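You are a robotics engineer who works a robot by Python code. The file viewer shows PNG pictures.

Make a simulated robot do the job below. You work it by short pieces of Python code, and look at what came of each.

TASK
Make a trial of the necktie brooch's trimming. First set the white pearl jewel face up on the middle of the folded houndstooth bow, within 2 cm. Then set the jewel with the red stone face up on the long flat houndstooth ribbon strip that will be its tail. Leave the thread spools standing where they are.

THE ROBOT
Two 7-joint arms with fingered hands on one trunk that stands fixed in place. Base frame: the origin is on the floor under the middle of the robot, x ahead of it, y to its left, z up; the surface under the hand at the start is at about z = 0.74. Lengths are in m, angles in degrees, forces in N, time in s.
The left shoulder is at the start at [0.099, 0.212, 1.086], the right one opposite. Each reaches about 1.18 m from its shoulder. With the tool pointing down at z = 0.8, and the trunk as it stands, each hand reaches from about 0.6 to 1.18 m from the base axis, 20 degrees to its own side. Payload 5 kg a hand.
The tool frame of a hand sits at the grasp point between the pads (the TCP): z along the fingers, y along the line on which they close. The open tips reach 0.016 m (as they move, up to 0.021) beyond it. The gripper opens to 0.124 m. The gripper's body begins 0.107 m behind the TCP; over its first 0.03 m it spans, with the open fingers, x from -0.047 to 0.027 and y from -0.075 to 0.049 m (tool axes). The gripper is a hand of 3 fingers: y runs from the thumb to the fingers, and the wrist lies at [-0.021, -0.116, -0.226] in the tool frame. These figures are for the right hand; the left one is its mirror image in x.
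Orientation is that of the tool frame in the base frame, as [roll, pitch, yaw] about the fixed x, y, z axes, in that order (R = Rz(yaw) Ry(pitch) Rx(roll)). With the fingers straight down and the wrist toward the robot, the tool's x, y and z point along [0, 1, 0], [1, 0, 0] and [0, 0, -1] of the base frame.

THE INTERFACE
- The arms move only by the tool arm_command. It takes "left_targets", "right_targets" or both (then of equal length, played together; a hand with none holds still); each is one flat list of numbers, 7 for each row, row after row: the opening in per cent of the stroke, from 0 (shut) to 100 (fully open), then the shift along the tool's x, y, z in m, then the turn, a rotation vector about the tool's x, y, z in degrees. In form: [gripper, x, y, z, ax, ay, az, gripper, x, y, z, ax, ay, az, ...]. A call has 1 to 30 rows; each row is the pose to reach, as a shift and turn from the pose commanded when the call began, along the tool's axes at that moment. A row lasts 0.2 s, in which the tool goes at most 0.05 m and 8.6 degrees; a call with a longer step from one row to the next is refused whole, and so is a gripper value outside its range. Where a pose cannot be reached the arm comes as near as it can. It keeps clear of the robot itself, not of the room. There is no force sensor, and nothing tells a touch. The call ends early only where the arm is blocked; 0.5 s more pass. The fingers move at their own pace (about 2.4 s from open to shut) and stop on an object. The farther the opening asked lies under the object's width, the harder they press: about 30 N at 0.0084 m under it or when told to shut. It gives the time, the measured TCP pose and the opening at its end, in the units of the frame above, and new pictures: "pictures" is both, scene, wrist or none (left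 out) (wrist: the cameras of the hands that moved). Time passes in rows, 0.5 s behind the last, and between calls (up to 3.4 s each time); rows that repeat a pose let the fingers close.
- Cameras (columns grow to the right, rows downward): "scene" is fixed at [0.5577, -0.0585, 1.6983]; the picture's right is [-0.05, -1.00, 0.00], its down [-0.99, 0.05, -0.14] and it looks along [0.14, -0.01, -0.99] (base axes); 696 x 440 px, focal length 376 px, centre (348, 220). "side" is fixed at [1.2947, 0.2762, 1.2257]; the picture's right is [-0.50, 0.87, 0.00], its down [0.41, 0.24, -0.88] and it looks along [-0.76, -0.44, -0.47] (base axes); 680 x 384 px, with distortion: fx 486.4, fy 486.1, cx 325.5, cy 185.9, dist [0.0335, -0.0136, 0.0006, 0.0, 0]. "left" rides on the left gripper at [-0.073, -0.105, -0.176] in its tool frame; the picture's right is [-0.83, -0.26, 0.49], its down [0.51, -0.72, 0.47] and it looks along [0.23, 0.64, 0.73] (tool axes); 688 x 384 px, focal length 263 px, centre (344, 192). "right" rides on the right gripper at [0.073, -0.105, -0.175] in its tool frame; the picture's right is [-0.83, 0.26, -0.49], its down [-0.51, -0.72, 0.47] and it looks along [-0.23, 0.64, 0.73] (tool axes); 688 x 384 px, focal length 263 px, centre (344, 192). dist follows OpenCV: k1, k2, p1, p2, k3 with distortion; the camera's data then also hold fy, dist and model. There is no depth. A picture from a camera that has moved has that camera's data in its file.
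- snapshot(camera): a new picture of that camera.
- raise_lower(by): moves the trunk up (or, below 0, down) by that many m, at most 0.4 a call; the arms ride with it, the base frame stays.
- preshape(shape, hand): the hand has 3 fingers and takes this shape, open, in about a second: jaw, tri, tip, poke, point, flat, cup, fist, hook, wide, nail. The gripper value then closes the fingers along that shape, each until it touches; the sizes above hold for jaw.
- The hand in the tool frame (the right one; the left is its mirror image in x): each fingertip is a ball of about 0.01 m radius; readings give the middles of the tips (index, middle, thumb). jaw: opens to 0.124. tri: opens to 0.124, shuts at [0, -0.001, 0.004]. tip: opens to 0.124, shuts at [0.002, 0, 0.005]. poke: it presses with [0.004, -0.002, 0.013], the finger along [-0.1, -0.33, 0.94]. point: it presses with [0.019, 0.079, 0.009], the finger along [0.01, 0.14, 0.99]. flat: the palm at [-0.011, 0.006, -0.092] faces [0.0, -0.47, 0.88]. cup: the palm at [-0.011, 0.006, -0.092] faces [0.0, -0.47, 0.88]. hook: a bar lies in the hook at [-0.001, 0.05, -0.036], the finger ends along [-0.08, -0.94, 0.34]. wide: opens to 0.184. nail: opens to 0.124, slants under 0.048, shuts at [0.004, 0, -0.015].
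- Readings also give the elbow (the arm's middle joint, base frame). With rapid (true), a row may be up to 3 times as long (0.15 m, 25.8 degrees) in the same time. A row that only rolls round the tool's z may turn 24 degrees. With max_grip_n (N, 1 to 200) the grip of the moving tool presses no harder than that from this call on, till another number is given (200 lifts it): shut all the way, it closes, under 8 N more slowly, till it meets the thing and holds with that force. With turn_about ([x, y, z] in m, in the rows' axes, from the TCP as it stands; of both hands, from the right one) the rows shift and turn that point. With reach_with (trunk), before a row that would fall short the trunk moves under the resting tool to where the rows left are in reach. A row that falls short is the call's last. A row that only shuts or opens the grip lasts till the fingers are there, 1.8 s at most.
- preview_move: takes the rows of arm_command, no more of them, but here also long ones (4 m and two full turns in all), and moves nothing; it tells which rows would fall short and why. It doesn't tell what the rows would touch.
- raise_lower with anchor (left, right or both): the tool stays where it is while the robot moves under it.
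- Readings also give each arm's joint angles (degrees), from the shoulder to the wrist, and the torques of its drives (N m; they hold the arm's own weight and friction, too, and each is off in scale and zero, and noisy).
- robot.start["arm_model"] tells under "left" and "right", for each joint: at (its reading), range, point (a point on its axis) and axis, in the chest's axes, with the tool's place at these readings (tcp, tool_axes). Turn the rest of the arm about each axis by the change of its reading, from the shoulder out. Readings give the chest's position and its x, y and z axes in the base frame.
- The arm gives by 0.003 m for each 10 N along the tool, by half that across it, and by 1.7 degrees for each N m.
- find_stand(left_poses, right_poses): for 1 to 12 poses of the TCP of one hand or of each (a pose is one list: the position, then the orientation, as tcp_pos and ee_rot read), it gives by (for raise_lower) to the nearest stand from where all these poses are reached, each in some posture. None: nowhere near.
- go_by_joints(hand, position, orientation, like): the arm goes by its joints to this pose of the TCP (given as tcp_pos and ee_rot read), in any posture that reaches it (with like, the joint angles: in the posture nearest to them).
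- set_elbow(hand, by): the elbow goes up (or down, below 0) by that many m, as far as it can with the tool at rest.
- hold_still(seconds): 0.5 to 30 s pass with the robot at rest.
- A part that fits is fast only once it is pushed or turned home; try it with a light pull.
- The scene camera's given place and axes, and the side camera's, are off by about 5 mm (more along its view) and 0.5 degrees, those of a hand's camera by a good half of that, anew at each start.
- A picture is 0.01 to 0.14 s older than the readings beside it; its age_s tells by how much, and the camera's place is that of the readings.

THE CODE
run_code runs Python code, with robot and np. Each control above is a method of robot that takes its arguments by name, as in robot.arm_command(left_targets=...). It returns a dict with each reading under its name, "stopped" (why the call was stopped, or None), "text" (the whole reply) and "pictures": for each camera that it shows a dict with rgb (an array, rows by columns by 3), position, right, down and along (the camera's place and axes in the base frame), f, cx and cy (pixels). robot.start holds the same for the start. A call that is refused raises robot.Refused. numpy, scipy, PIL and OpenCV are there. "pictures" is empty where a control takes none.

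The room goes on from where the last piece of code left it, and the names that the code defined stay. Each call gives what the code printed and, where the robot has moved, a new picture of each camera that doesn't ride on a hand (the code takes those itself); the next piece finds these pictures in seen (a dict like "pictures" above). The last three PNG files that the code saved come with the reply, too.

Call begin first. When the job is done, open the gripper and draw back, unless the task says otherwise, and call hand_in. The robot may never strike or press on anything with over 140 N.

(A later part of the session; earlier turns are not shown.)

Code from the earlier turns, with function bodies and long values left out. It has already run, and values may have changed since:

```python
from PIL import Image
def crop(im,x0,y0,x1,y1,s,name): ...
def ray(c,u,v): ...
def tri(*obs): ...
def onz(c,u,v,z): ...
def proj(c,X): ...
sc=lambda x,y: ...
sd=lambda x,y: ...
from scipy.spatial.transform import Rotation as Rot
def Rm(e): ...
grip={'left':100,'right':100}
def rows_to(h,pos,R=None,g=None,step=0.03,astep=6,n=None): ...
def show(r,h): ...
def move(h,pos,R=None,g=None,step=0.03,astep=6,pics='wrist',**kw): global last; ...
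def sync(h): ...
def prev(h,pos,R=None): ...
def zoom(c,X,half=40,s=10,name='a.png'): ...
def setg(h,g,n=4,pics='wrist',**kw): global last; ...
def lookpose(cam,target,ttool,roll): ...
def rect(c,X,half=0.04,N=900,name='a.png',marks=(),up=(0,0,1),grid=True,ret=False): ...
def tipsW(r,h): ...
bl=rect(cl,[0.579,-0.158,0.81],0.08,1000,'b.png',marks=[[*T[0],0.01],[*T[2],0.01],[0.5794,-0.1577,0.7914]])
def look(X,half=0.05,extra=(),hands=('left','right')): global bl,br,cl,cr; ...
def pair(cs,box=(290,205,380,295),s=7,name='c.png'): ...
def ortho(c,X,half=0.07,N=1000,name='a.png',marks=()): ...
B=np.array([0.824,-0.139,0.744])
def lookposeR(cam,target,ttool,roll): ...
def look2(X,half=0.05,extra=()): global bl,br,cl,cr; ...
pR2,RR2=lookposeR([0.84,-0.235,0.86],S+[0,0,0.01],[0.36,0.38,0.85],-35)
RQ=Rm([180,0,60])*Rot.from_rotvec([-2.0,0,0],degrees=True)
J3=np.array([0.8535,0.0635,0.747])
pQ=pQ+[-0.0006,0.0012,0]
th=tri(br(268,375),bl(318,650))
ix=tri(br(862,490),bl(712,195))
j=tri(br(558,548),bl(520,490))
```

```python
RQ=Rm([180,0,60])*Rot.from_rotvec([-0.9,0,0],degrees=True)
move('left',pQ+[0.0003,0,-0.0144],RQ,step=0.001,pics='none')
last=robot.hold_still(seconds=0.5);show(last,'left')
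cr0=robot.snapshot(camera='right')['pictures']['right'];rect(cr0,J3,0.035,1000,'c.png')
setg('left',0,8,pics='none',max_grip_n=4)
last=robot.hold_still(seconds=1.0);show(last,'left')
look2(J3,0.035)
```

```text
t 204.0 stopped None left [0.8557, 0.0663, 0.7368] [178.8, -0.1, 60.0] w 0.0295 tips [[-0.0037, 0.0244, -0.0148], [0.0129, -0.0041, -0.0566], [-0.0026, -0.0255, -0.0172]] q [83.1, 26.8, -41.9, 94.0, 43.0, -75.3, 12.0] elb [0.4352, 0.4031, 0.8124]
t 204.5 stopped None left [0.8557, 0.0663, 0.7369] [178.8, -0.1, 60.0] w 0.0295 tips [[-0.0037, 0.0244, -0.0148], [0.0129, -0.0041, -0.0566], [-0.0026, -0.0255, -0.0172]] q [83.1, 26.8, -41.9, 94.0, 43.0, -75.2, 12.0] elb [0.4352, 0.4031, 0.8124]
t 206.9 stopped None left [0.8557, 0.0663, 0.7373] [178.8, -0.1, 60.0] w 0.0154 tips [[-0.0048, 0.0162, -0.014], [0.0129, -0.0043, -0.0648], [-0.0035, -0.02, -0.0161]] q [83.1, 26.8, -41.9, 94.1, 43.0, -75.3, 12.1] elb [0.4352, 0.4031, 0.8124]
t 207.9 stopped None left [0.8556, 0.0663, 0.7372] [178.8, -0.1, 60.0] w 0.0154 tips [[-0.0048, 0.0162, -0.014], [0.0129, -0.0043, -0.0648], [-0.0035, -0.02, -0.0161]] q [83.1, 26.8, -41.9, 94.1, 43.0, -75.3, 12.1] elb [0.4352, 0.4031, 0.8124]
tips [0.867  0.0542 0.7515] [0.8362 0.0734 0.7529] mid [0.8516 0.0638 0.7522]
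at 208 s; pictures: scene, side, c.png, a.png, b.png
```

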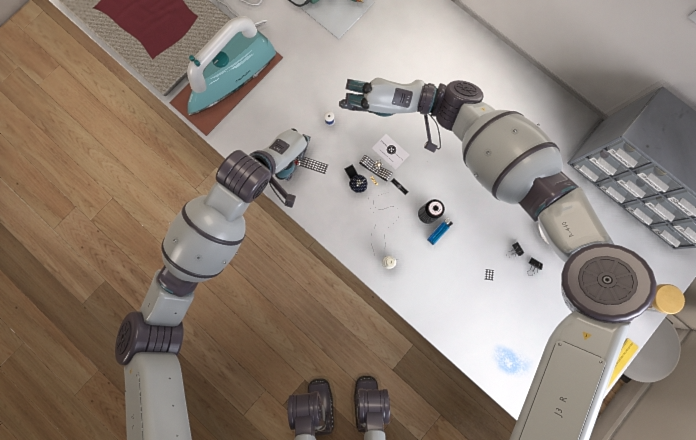

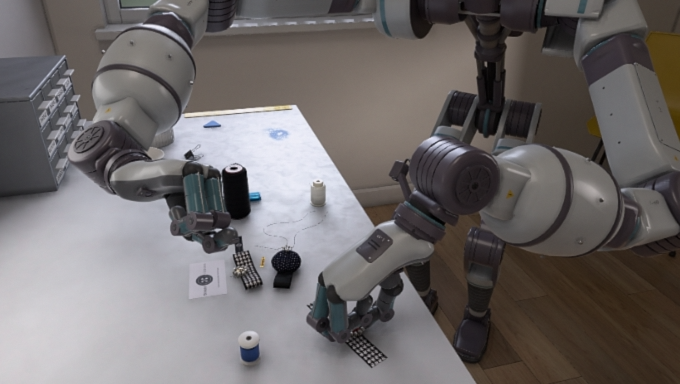

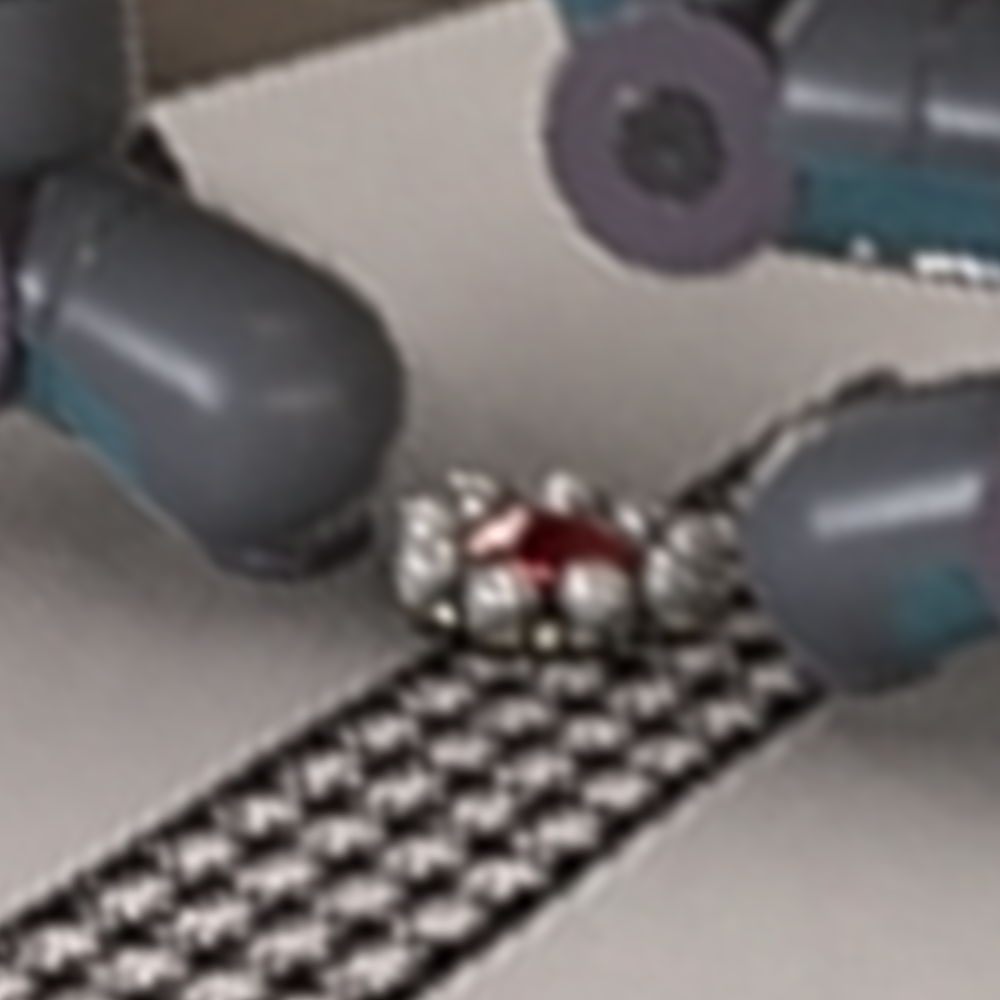

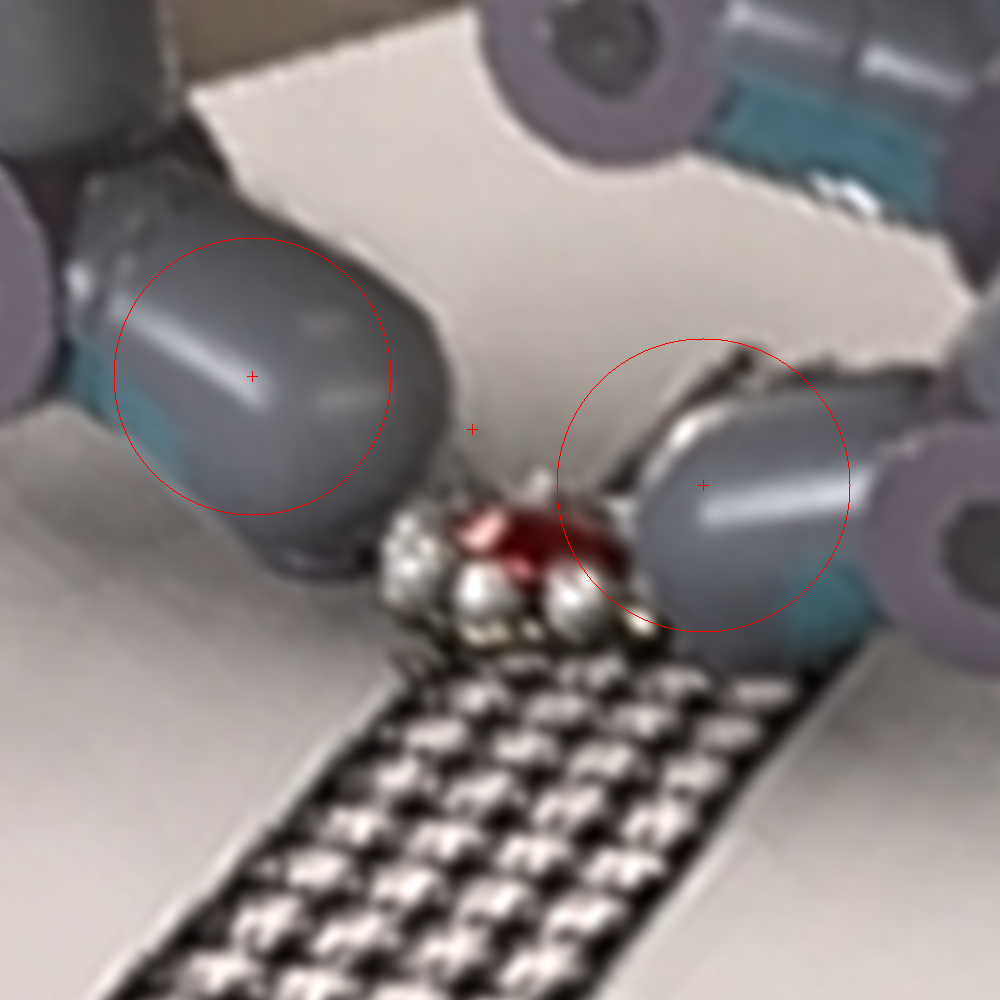

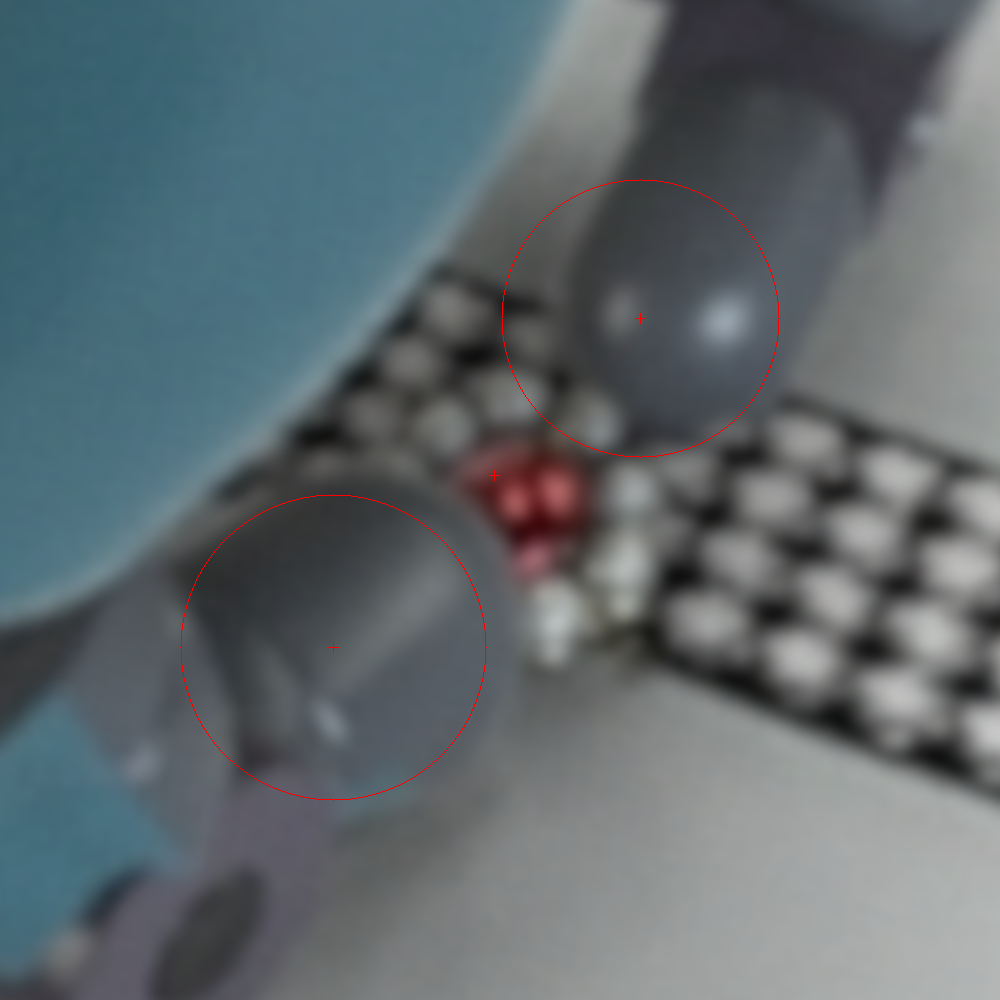

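```python
move('left',pQ+[0.0003,0,-0.009],RQ,step=0.001,pics='none')
last=robot.hold_still(seconds=0.5);show(last,'left')
look2(J3,0.085)
```

```text
t 209.3 stopped None left [0.8563, 0.0656, 0.7422] [178.8, -0.1, 60.0] w 0.0154 tips [[-0.0048, 0.0162, -0.014], [0.0129, -0.0043, -0.0648], [-0.0035, -0.02, -0.0161]] q [83.4, 26.9, -41.7, 94.1, 43.2, -75.6, 12.0] elb [0.4381, 0.4056, 0.8128]
t 209.8 stopped None left [0.8562, 0.0656, 0.7422] [178.8, -0.1, 60.0] w 0.0154 tips [[-0.0048, 0.0162, -0.014], [0.0129, -0.0043, -0.0648], [-0.0035, -0.02, -0.0161]] q [83.4, 26.9, -41.7, 94.1, 43.2, -75.6, 12.0] elb [0.4381, 0.4056, 0.8128]
tips [0.8676 0.0535 0.7565] [0.8368 0.0727 0.7579] mid [0.8522 0.0631 0.7572]
at 210 s; pictures: scene, side, a.png, b.png
```

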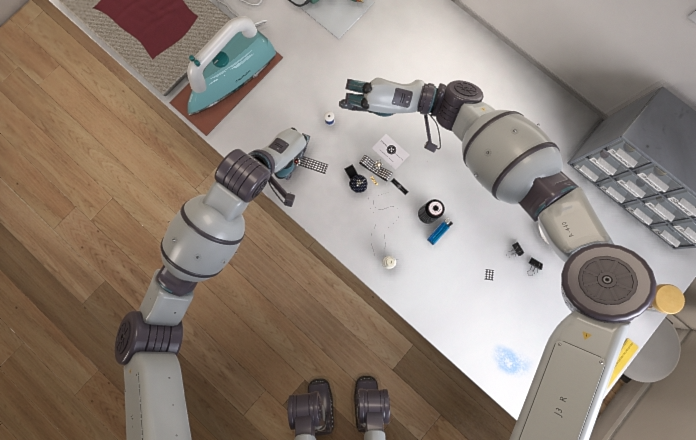

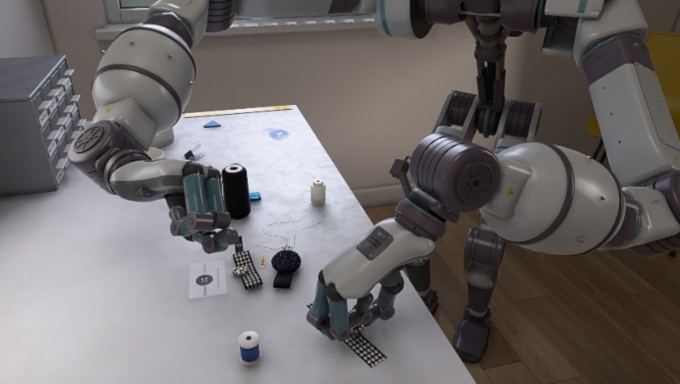

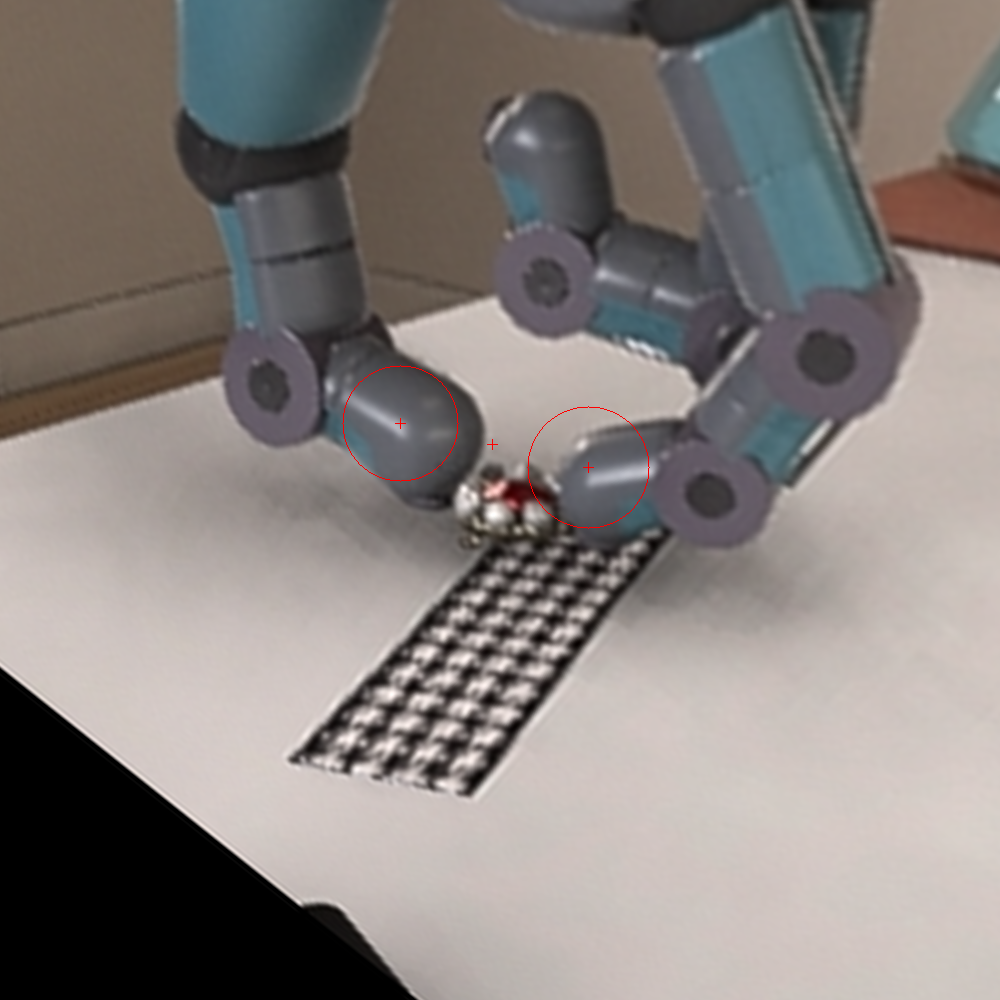

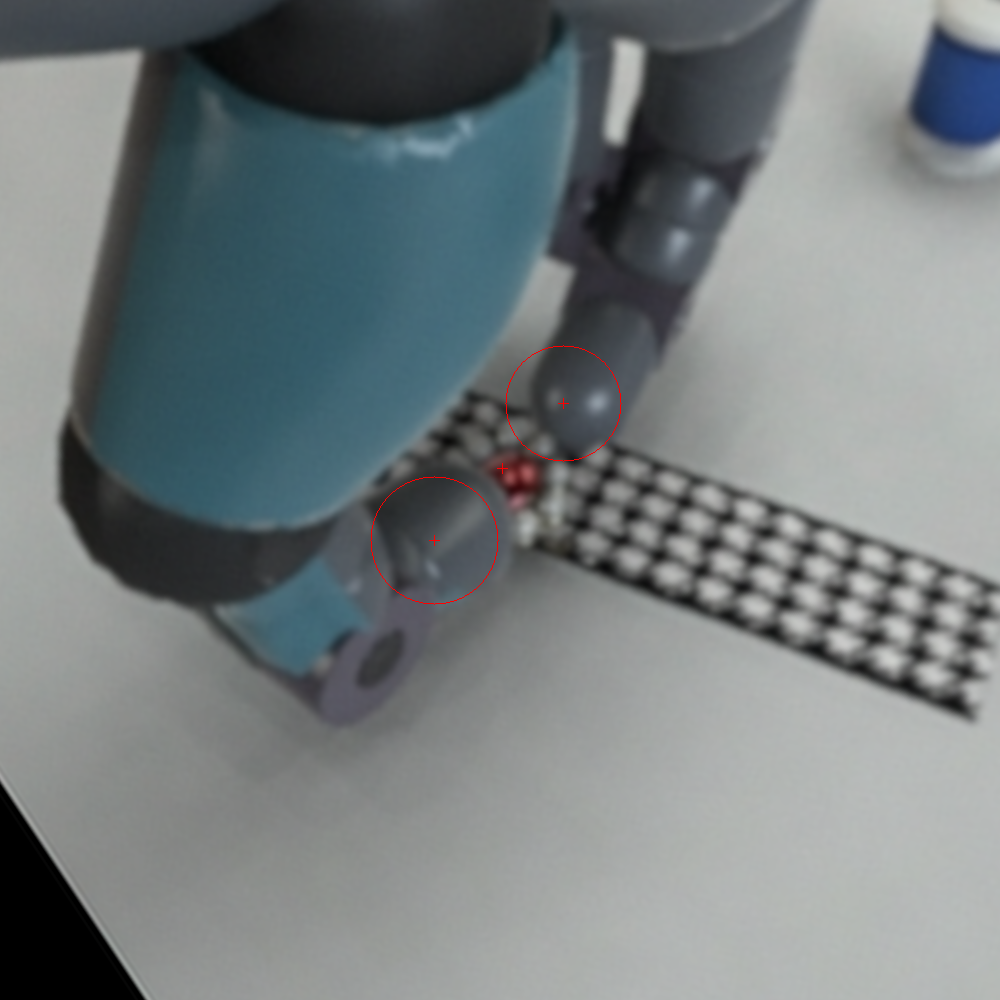

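```python
move('left',pQ+[0.0003,0,0.025],RQ,step=0.005,pics='none')
last=robot.hold_still(seconds=0.5);show(last,'left')
look2(J3+[0,0,0.005],0.085)
ortho(cr,[0.857,0.055,0.7382],0.09,name='c.png',marks=[[0.8038,0.0198,0],[0.8234,0.0018,0],[0.9156,0.1063,0],[0.8961,0.1237,0]])
```

```text
t 211.5 stopped None left [0.8562, 0.065, 0.7763] [178.8, -0.1, 60.0] w 0.0154 tips [[-0.0048, 0.0162, -0.014], [0.0129, -0.0043, -0.0648], [-0.0035, -0.02, -0.0161]] q [85.5, 26.7, -40.9, 95.2, 44.3, -78.6, 12.7] elb [0.4512, 0.4075, 0.8278]
t 212.0 stopped None left [0.8563, 0.0651, 0.776] [178.8, -0.1, 60.0] w 0.0154 tips [[-0.0048, 0.0162, -0.014], [0.0129, -0.0043, -0.0648], [-0.0035, -0.02, -0.0161]] q [85.5, 26.7, -40.9, 95.2, 44.3, -78.6, 12.6] elb [0.4512, 0.4075, 0.8278]
tips [0.8677 0.053  0.7903] [0.8369 0.0722 0.7917] mid [0.8523 0.0626 0.791 ]
at 212 s; pictures: scene, side, a.png, b.png, c.png
```

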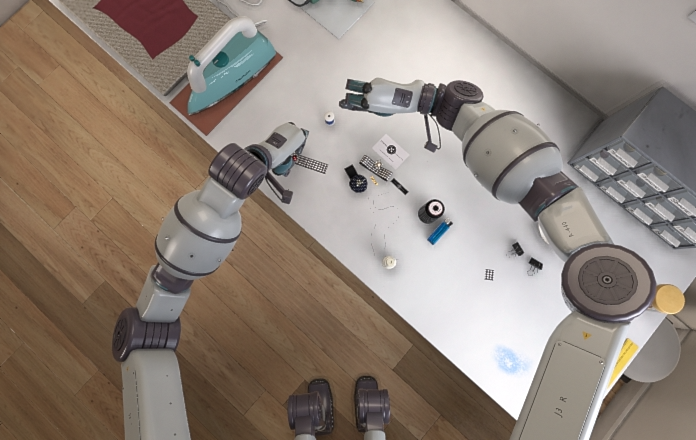

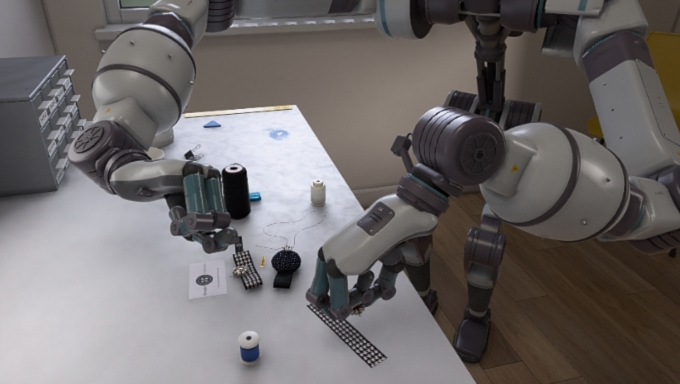

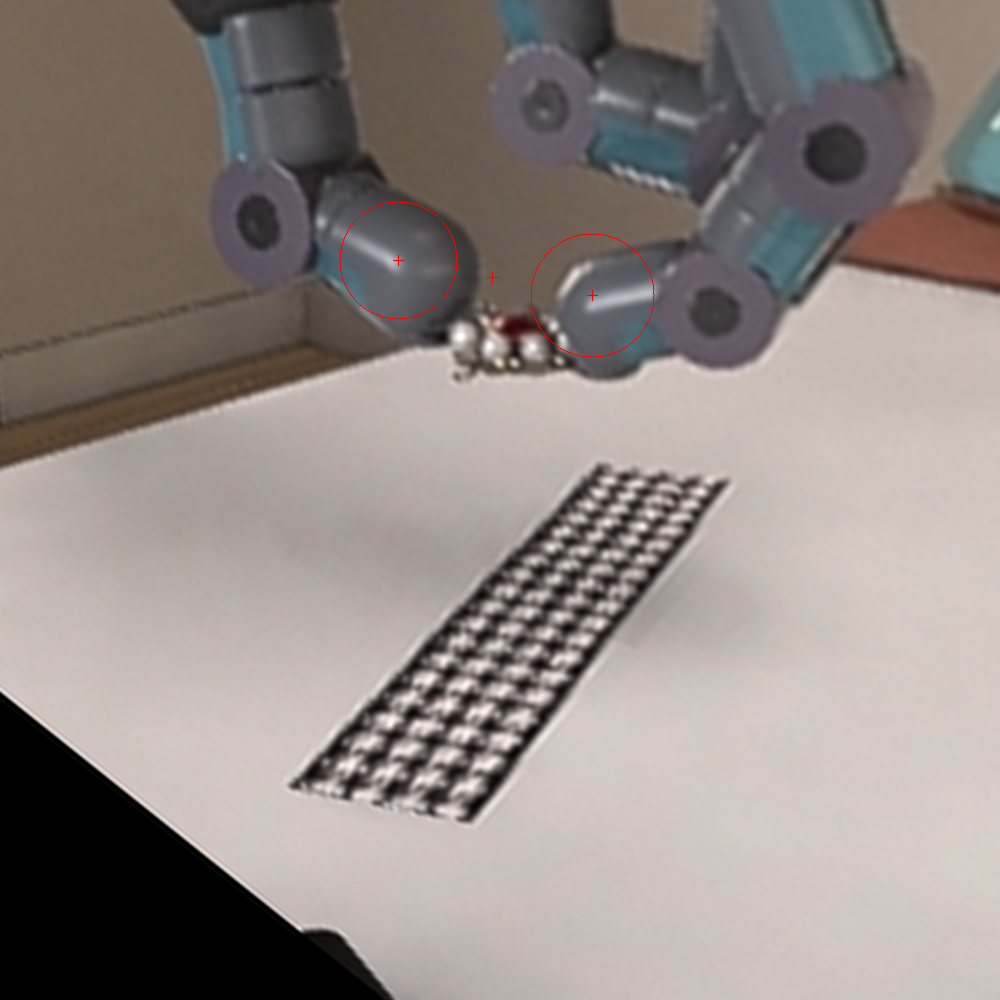

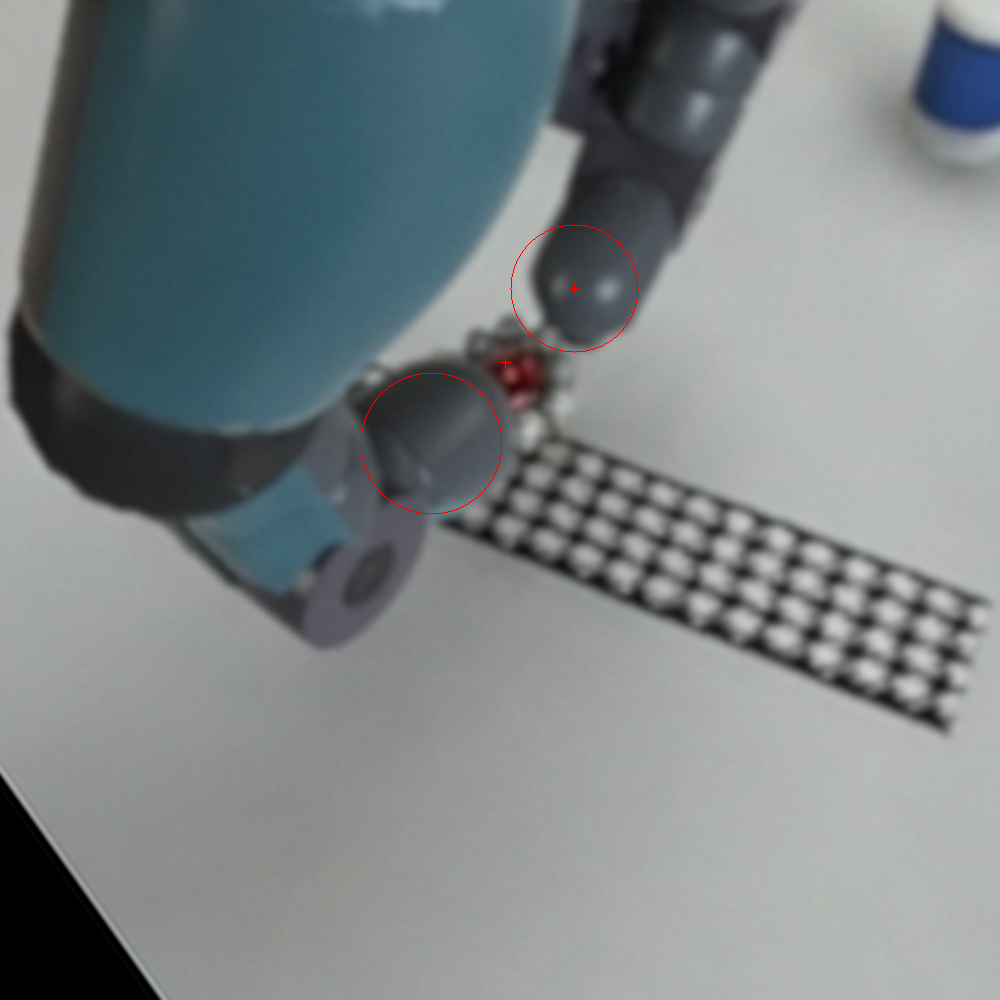

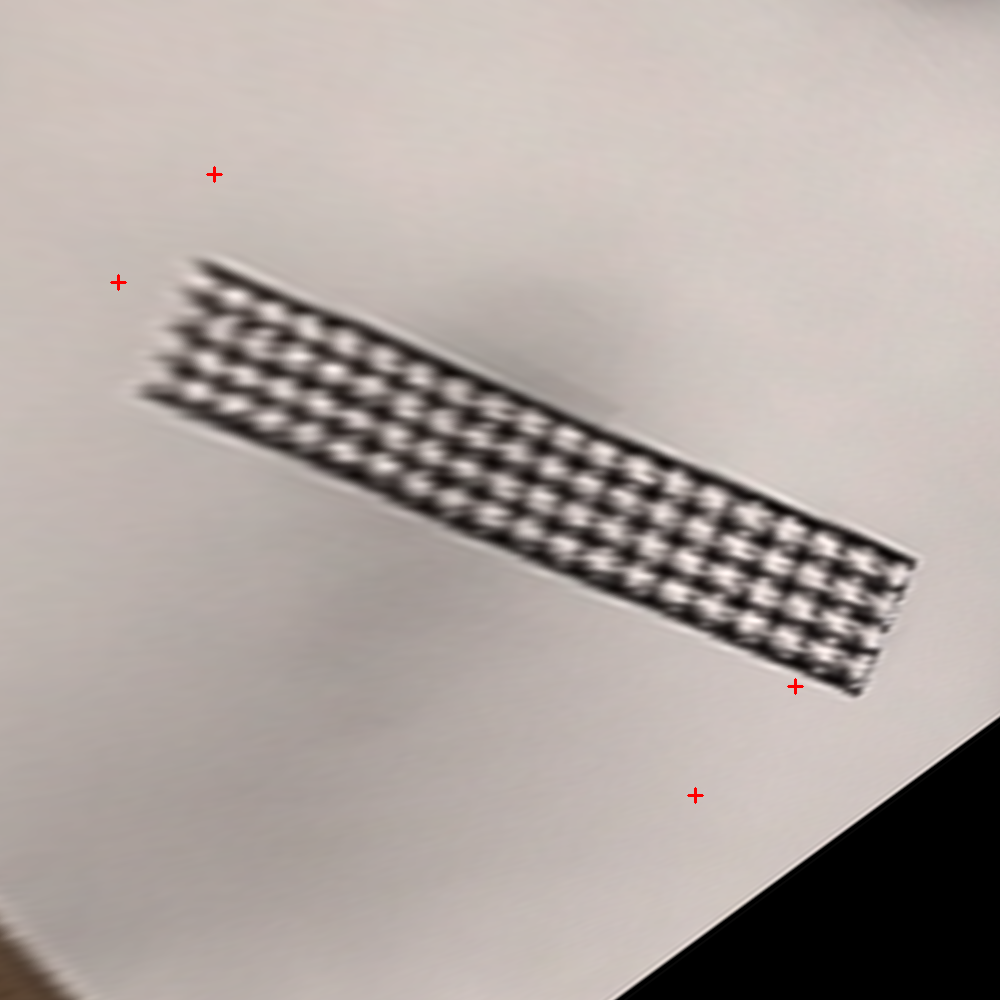

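```python
j=tri(br(515,335),bl(515,378));print(j)
a=tri(br(291,786),bl(950,735));b=tri(br(475,821),bl(992,601));print(a,b)
zt=(a[0][2]+b[0][2])/2
cs=[onz(*br(*p),zt) for p in [(291,786),(475,821),(730,481),(598,463)]];Sc=np.mean(cs,0);print(Sc,Sc-j[0])
d=Sc-j[0]
pF=np.array([pQ[0]+0.0003+d[0],pQ[1]+d[1],0.7356])
move('left',pF+[0,0,0.02],RQ,step=0.005,pics='none')
move('left',pF+[0,0,0.006],RQ,step=0.003,pics='none')
last=robot.hold_still(seconds=0.5);show(last,'left')
look2(Sc+[0,0,0.007],0.04,extra=[Sc])
```

```text
(array([0.8561, 0.0613, 0.7819]), [0.0004, 0.0004])
(array([ 0.8212, -0.0117,  0.7392]), [0.001, 0.001]) (array([ 0.8461, -0.022 ,  0.7393]), [0.0006, 0.0006])
[0.860925 0.047475 0.7392  ] [ 0.004825 -0.013825 -0.0427  ]
t 213.3 stopped None left [0.8604, 0.054, 0.7563] [178.8, -0.1, 60.0] w 0.0154 tips [[-0.0048, 0.0162, -0.014], [0.0129, -0.0043, -0.0648], [-0.0035, -0.02, -0.0161]] q [85.2, 25.6, -42.4, 93.3, 43.1, -76.7, 12.9] elb [0.4517, 0.3941, 0.8239]
t 214.6 stopped None left [0.8614, 0.053, 0.7415] [178.8, -0.1, 60.0] w 0.0154 tips [[-0.0048, 0.0162, -0.014], [0.0129, -0.0043, -0.0648], [-0.0035, -0.02, -0.0161]] q [84.2, 25.6, -42.6, 93.0, 42.6, -75.5, 12.6] elb [0.4458, 0.3949, 0.8163]
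t 215.1 stopped None left [0.8615, 0.053, 0.7418] [178.8, -0.1, 60.0] w 0.0154 tips [[-0.0048, 0.0162, -0.014], [0.0129, -0.0043, -0.0648], [-0.0035, -0.02, -0.0161]] q [84.2, 25.6, -42.6, 93.0, 42.6, -75.5, 12.6] elb [0.4458, 0.3949, 0.8163]
tips [0.8729 0.0409 0.7561] [0.8421 0.0601 0.7575] mid [0.8575 0.0505 0.7568]
at 215 s; pictures: scene, side, a.png, b.png
```

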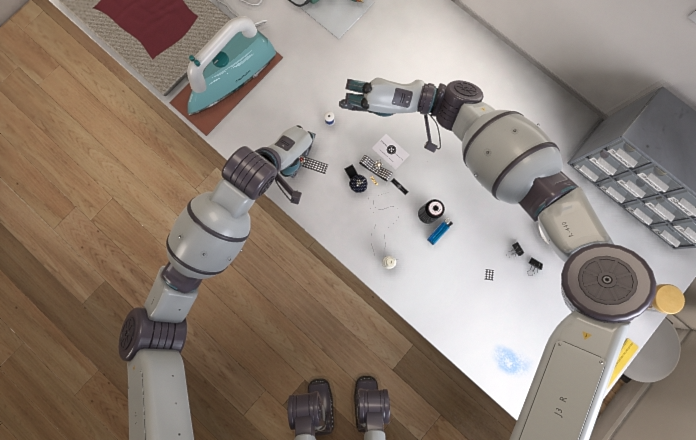

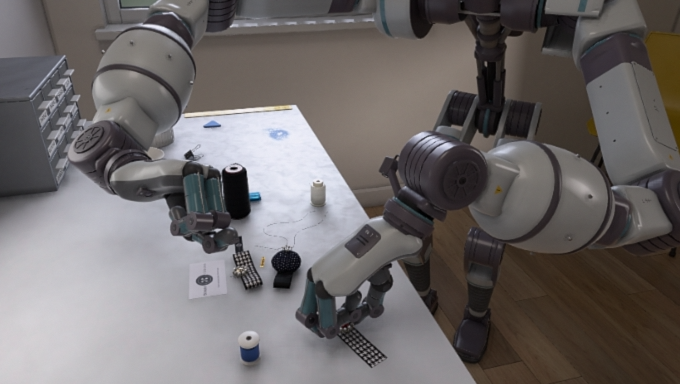

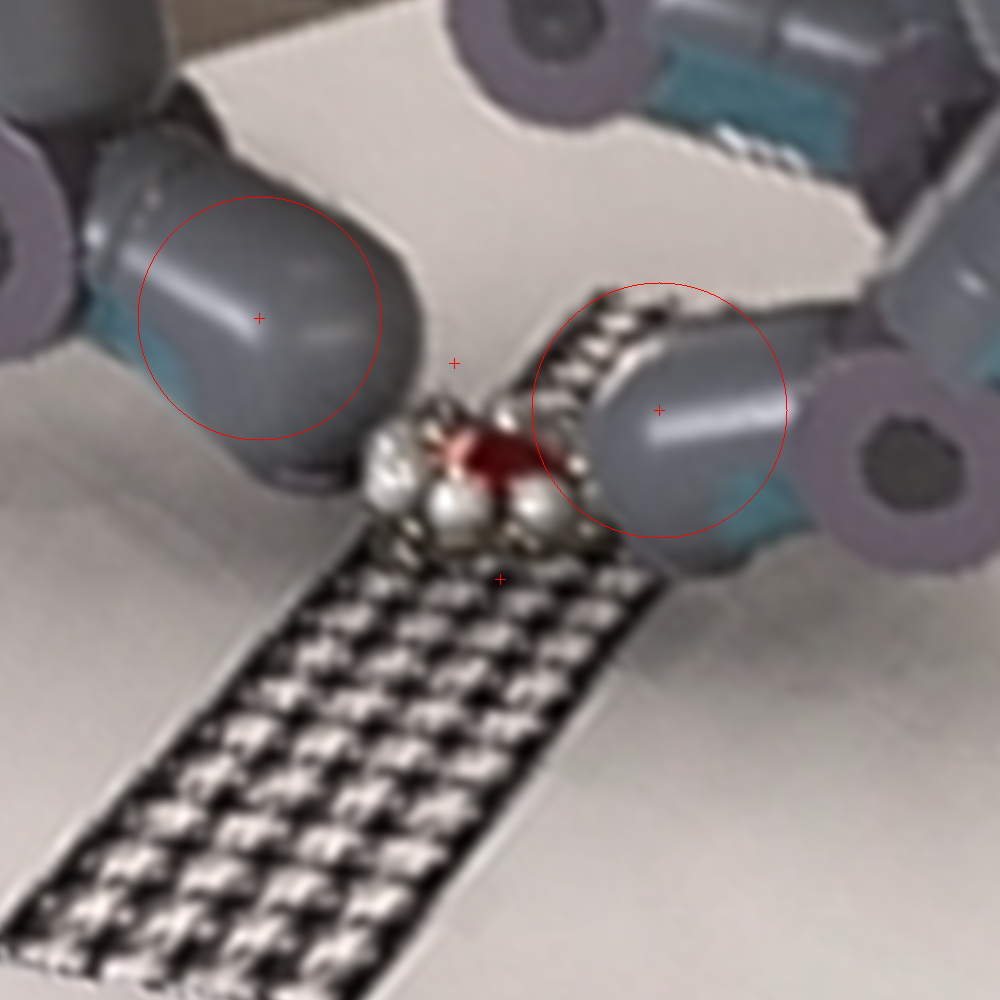

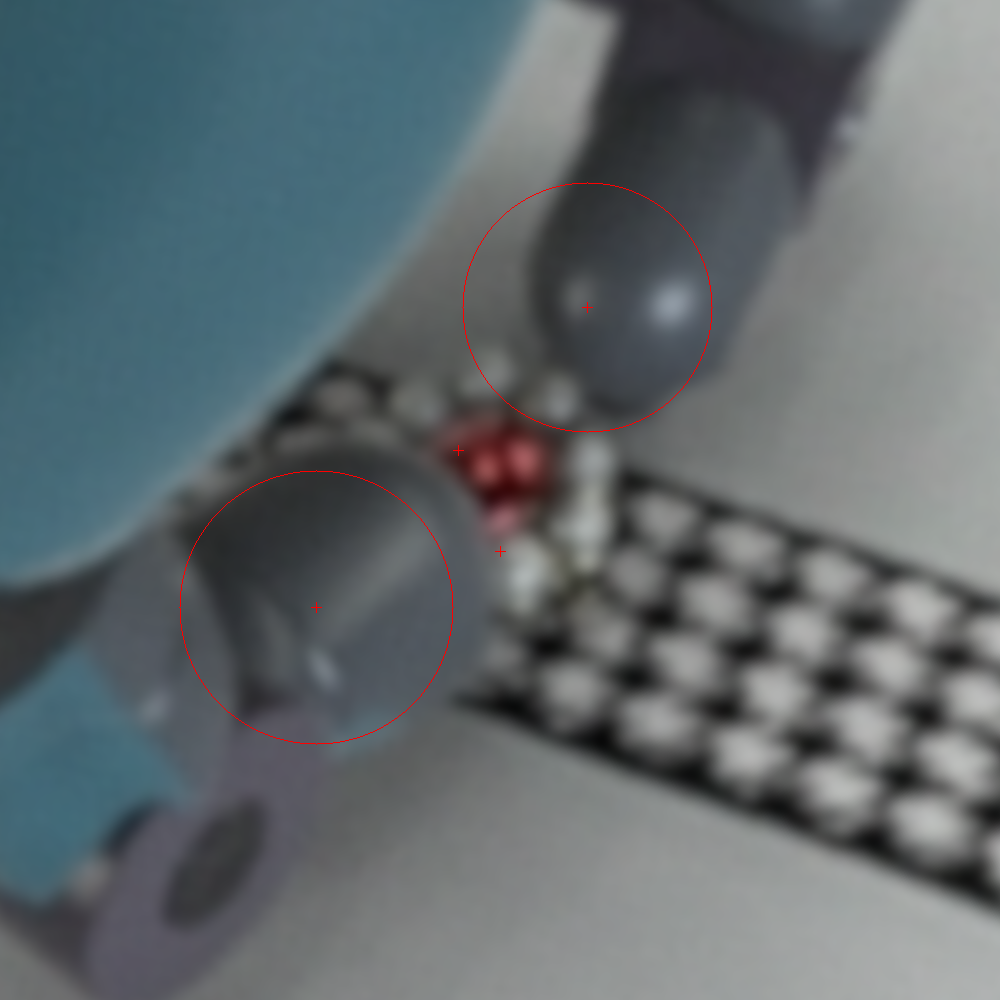

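```python
move('left',pF+[-0.0003,0,0.0033],RQ,step=0.001,pics='none')
last=robot.hold_still(seconds=0.5);show(last,'left')
cr0=robot.snapshot(camera='right')['pictures']['right'];rect(cr0,Sc+[0,0,0.007],0.04,1000,'c.png')
last=robot.arm_command(left_targets=[x for g in (16,21,26,26) for x in (g,0,0,0,0,0,0)],pictures='none');grip['left']=26;show(last,'left')
look2(Sc+[0,0,0.007],0.04,extra=[Sc])
```

```text
t 216.1 stopped None left [0.8609, 0.0527, 0.7399] [178.8, -0.1, 60.0] w 0.0148 tips [[-0.0048, 0.0162, -0.014], [0.0127, -0.0046, -0.0642], [-0.0031, -0.0208, -0.0155]] q [84.0, 25.6, -42.7, 92.9, 42.5, -75.3, 12.5] elb [0.4463, 0.3972, 0.8156]
t 216.6 stopped None left [0.8609, 0.0527, 0.7399] [178.8, -0.1, 60.0] w 0.0148 tips [[-0.0048, 0.0162, -0.014], [0.0127, -0.0046, -0.0642], [-0.0031, -0.0208, -0.0155]] q [84.0, 25.6, -42.7, 92.9, 42.4, -75.3, 12.6] elb [0.4463, 0.3972, 0.8156]
t 218.6 stopped None left [0.8609, 0.0527, 0.74] [178.8, -0.1, 60.0] w 0.0316 tips [[-0.0045, 0.0267, -0.0139], [0.0125, -0.0039, -0.0571], [-0.0019, -0.0269, -0.0156]] q [84.0, 25.6, -42.7, 92.9, 42.5, -75.3, 12.6] elb [0.4463, 0.3972, 0.8156]
tips [0.8815 0.0356 0.7544] [0.8364 0.0646 0.755 ] mid [0.8589 0.0501 0.7547]
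at 219 s; pictures: scene, side, c.png, a.png, b.png
```

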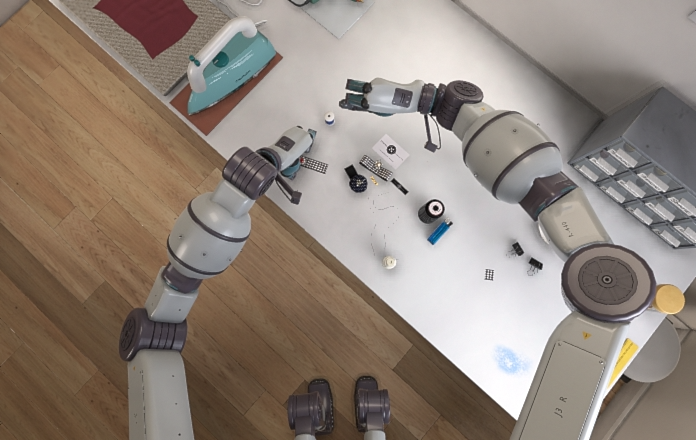

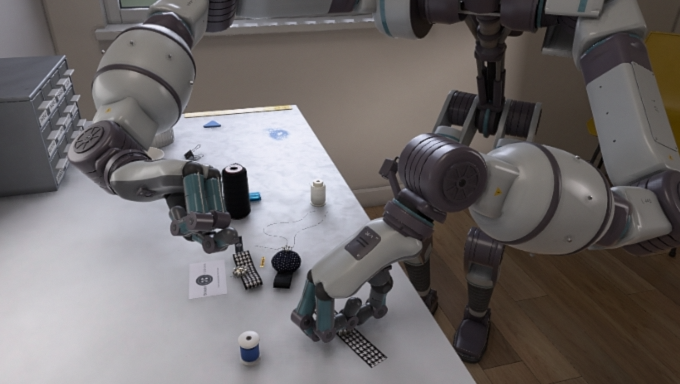

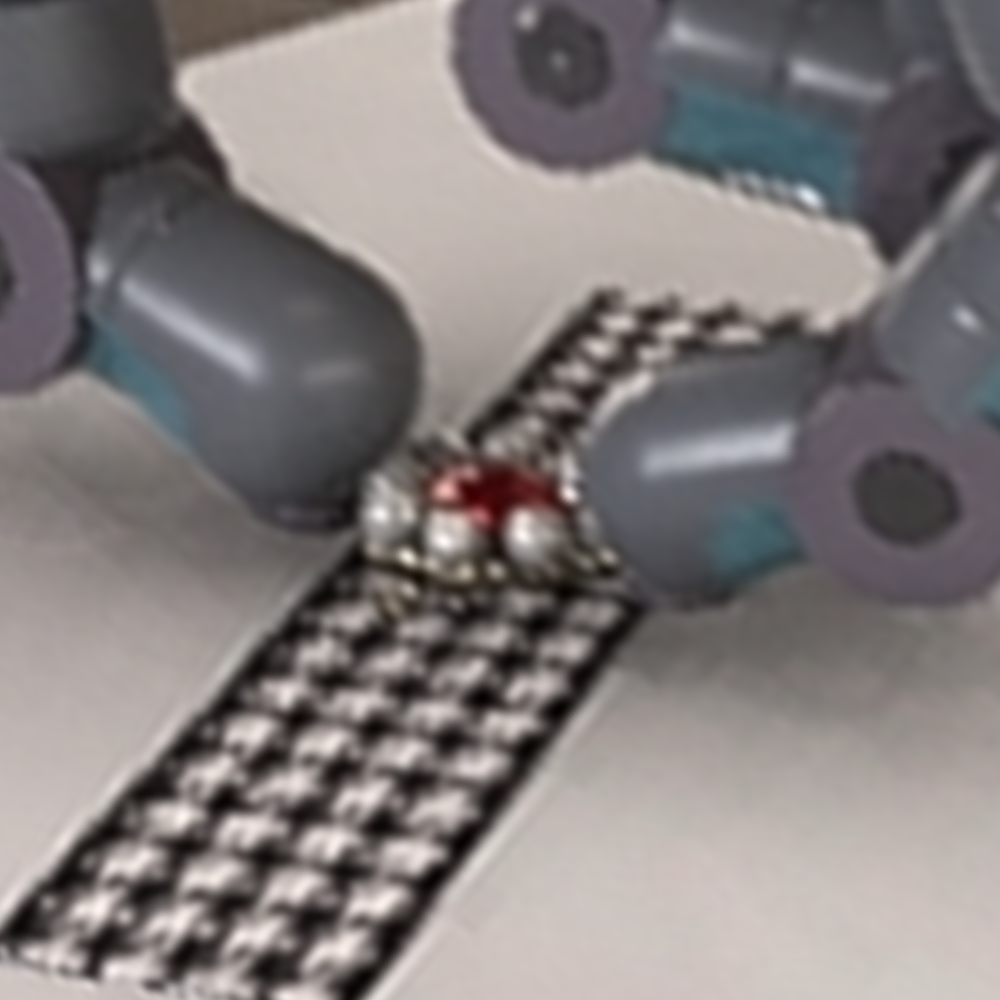

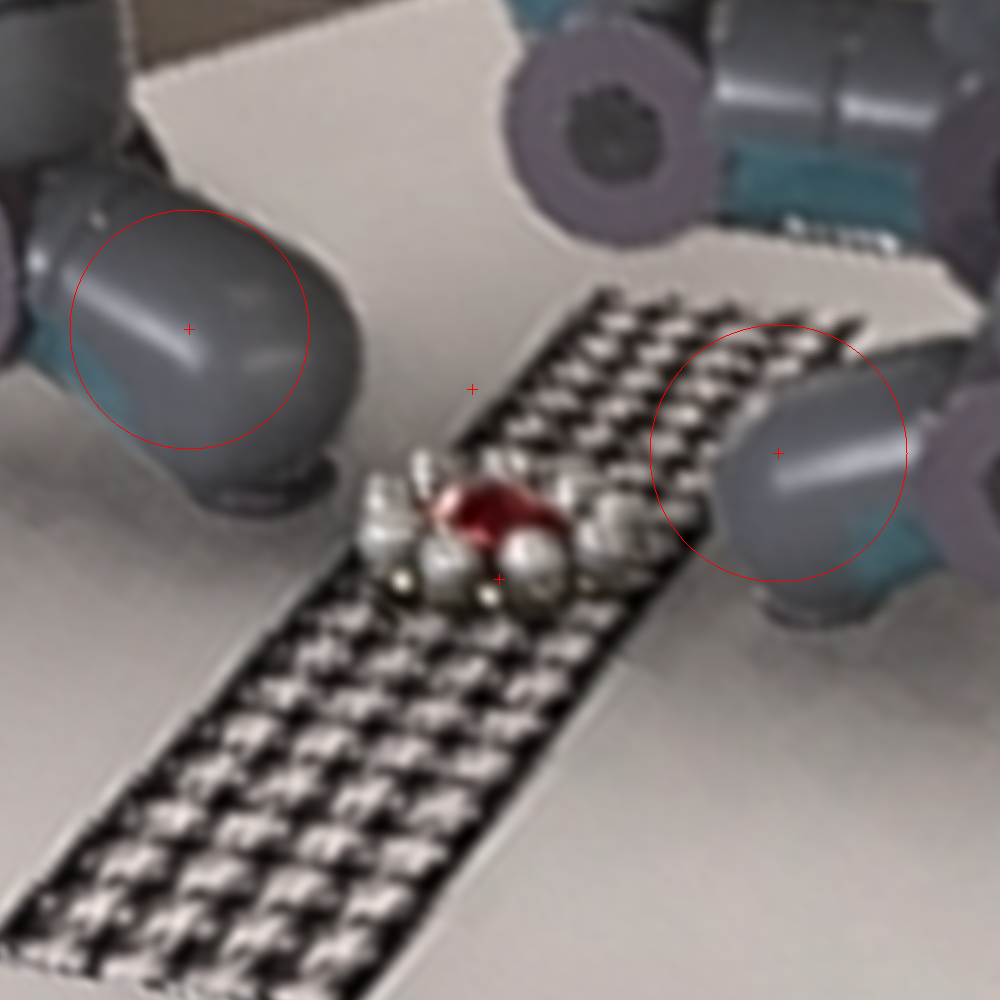

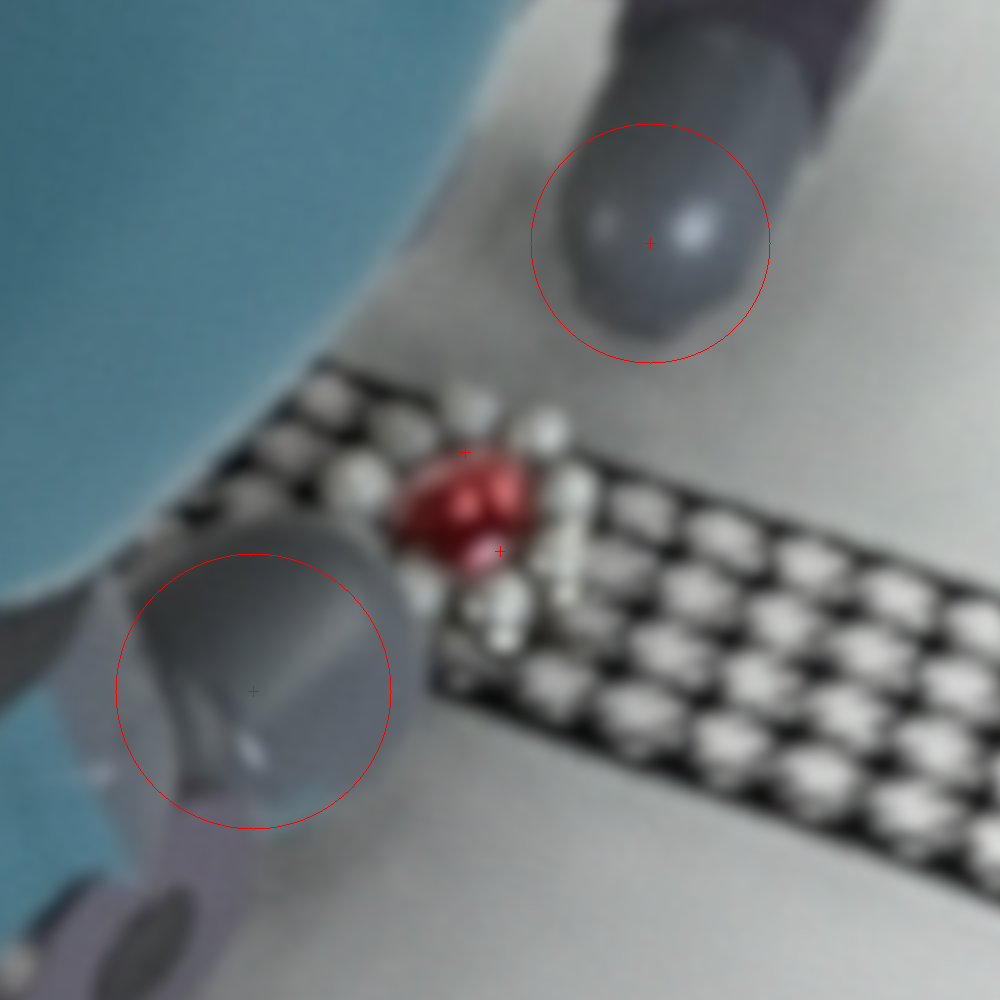

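```python
move('left',pF+[0,0,0.035],RQ,step=0.006,pics='none')
move('left',[0.89,0.10,0.83],[180,0,80],step=0.02,pics='none')
c=robot.snapshot(camera='left')['pictures']['left']
ortho(c,[0.857,0.055,0.740],0.09,name='a.png')
move('right',pR2+[0,-0.05,0.10],RR2,step=0.02,pics='none')
move('left',[0.76,0.22,0.97],[180,0,80],step=0.03,pics='none')
move('right',[0.87,-0.20,0.95],[180,0,100],step=0.03,pics='none')
c=robot.snapshot(camera='right')['pictures']['right']
ortho(c,[0.824,-0.139,0.747],0.06,name='b.png',marks=[[*B,0.02]])
Image.fromarray(c['rgb']).resize((1376,768)).save('c.png')
```

```text
t 220.3 stopped None left [0.8609, 0.0532, 0.772] [178.8, -0.1, 60.0] w 0.0316 tips [[-0.0045, 0.0267, -0.0139], [0.0125, -0.0039, -0.0571], [-0.0019, -0.0269, -0.0156]] q [86.0, 25.5, -41.8, 93.8, 43.6, -78.0, 13.0] elb [0.4547, 0.3989, 0.8296]
t 221.7 stopped None left [0.8886, 0.0988, 0.8316] [-179.7, 0.3, 79.9] w 0.0317 tips [[-0.0045, 0.0267, -0.0139], [0.0125, -0.0039, -0.0571], [-0.0019, -0.0269, -0.0156]] q [90.8, 25.3, -40.2, 93.0, 35.9, -87.7, 29.3] elb [0.4769, 0.3976, 0.8566]
t 223.2 stopped None right [0.9711, -0.1129, 0.9715] [126.7, 25.4, 163.0] w 0.0 tips [[0.009, -0.0068, -0.069], [-0.0144, -0.0077, -0.0684], [0.0268, 0.0199, -0.023]] q [-42.9, 143.3, 56.3, 64.6, 36.1, 54.2, 39.9] elb [0.4943, -0.4774, 1.1544]
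t 225.3 stopped None left [0.7601, 0.2197, 0.9721] [-179.9, 0.0, 80.0] w 0.0317 tips [[-0.0045, 0.0267, -0.0139], [0.0125, -0.0039, -0.0571], [-0.0019, -0.0269, -0.0156]] q [90.5, 39.8, -28.1, 113.8, 50.3, -102.9, 31.1] elb [0.4215, 0.5051, 0.9015]
t 229.3 stopped None right [0.8712, -0.2001, 0.9491] [-180.0, 0.0, 100.1] w 0.0 tips [[0.009, -0.0068, -0.069], [-0.0144, -0.0077, -0.0684], [0.0268, 0.0199, -0.023]] q [-14.0, 143.3, 40.4, 96.3, 92.4, -37.4, 47.5] elb [0.4197, -0.4805, 1.3304]
at 229 s; pictures: scene, side, a.png, b.png, c.png
```

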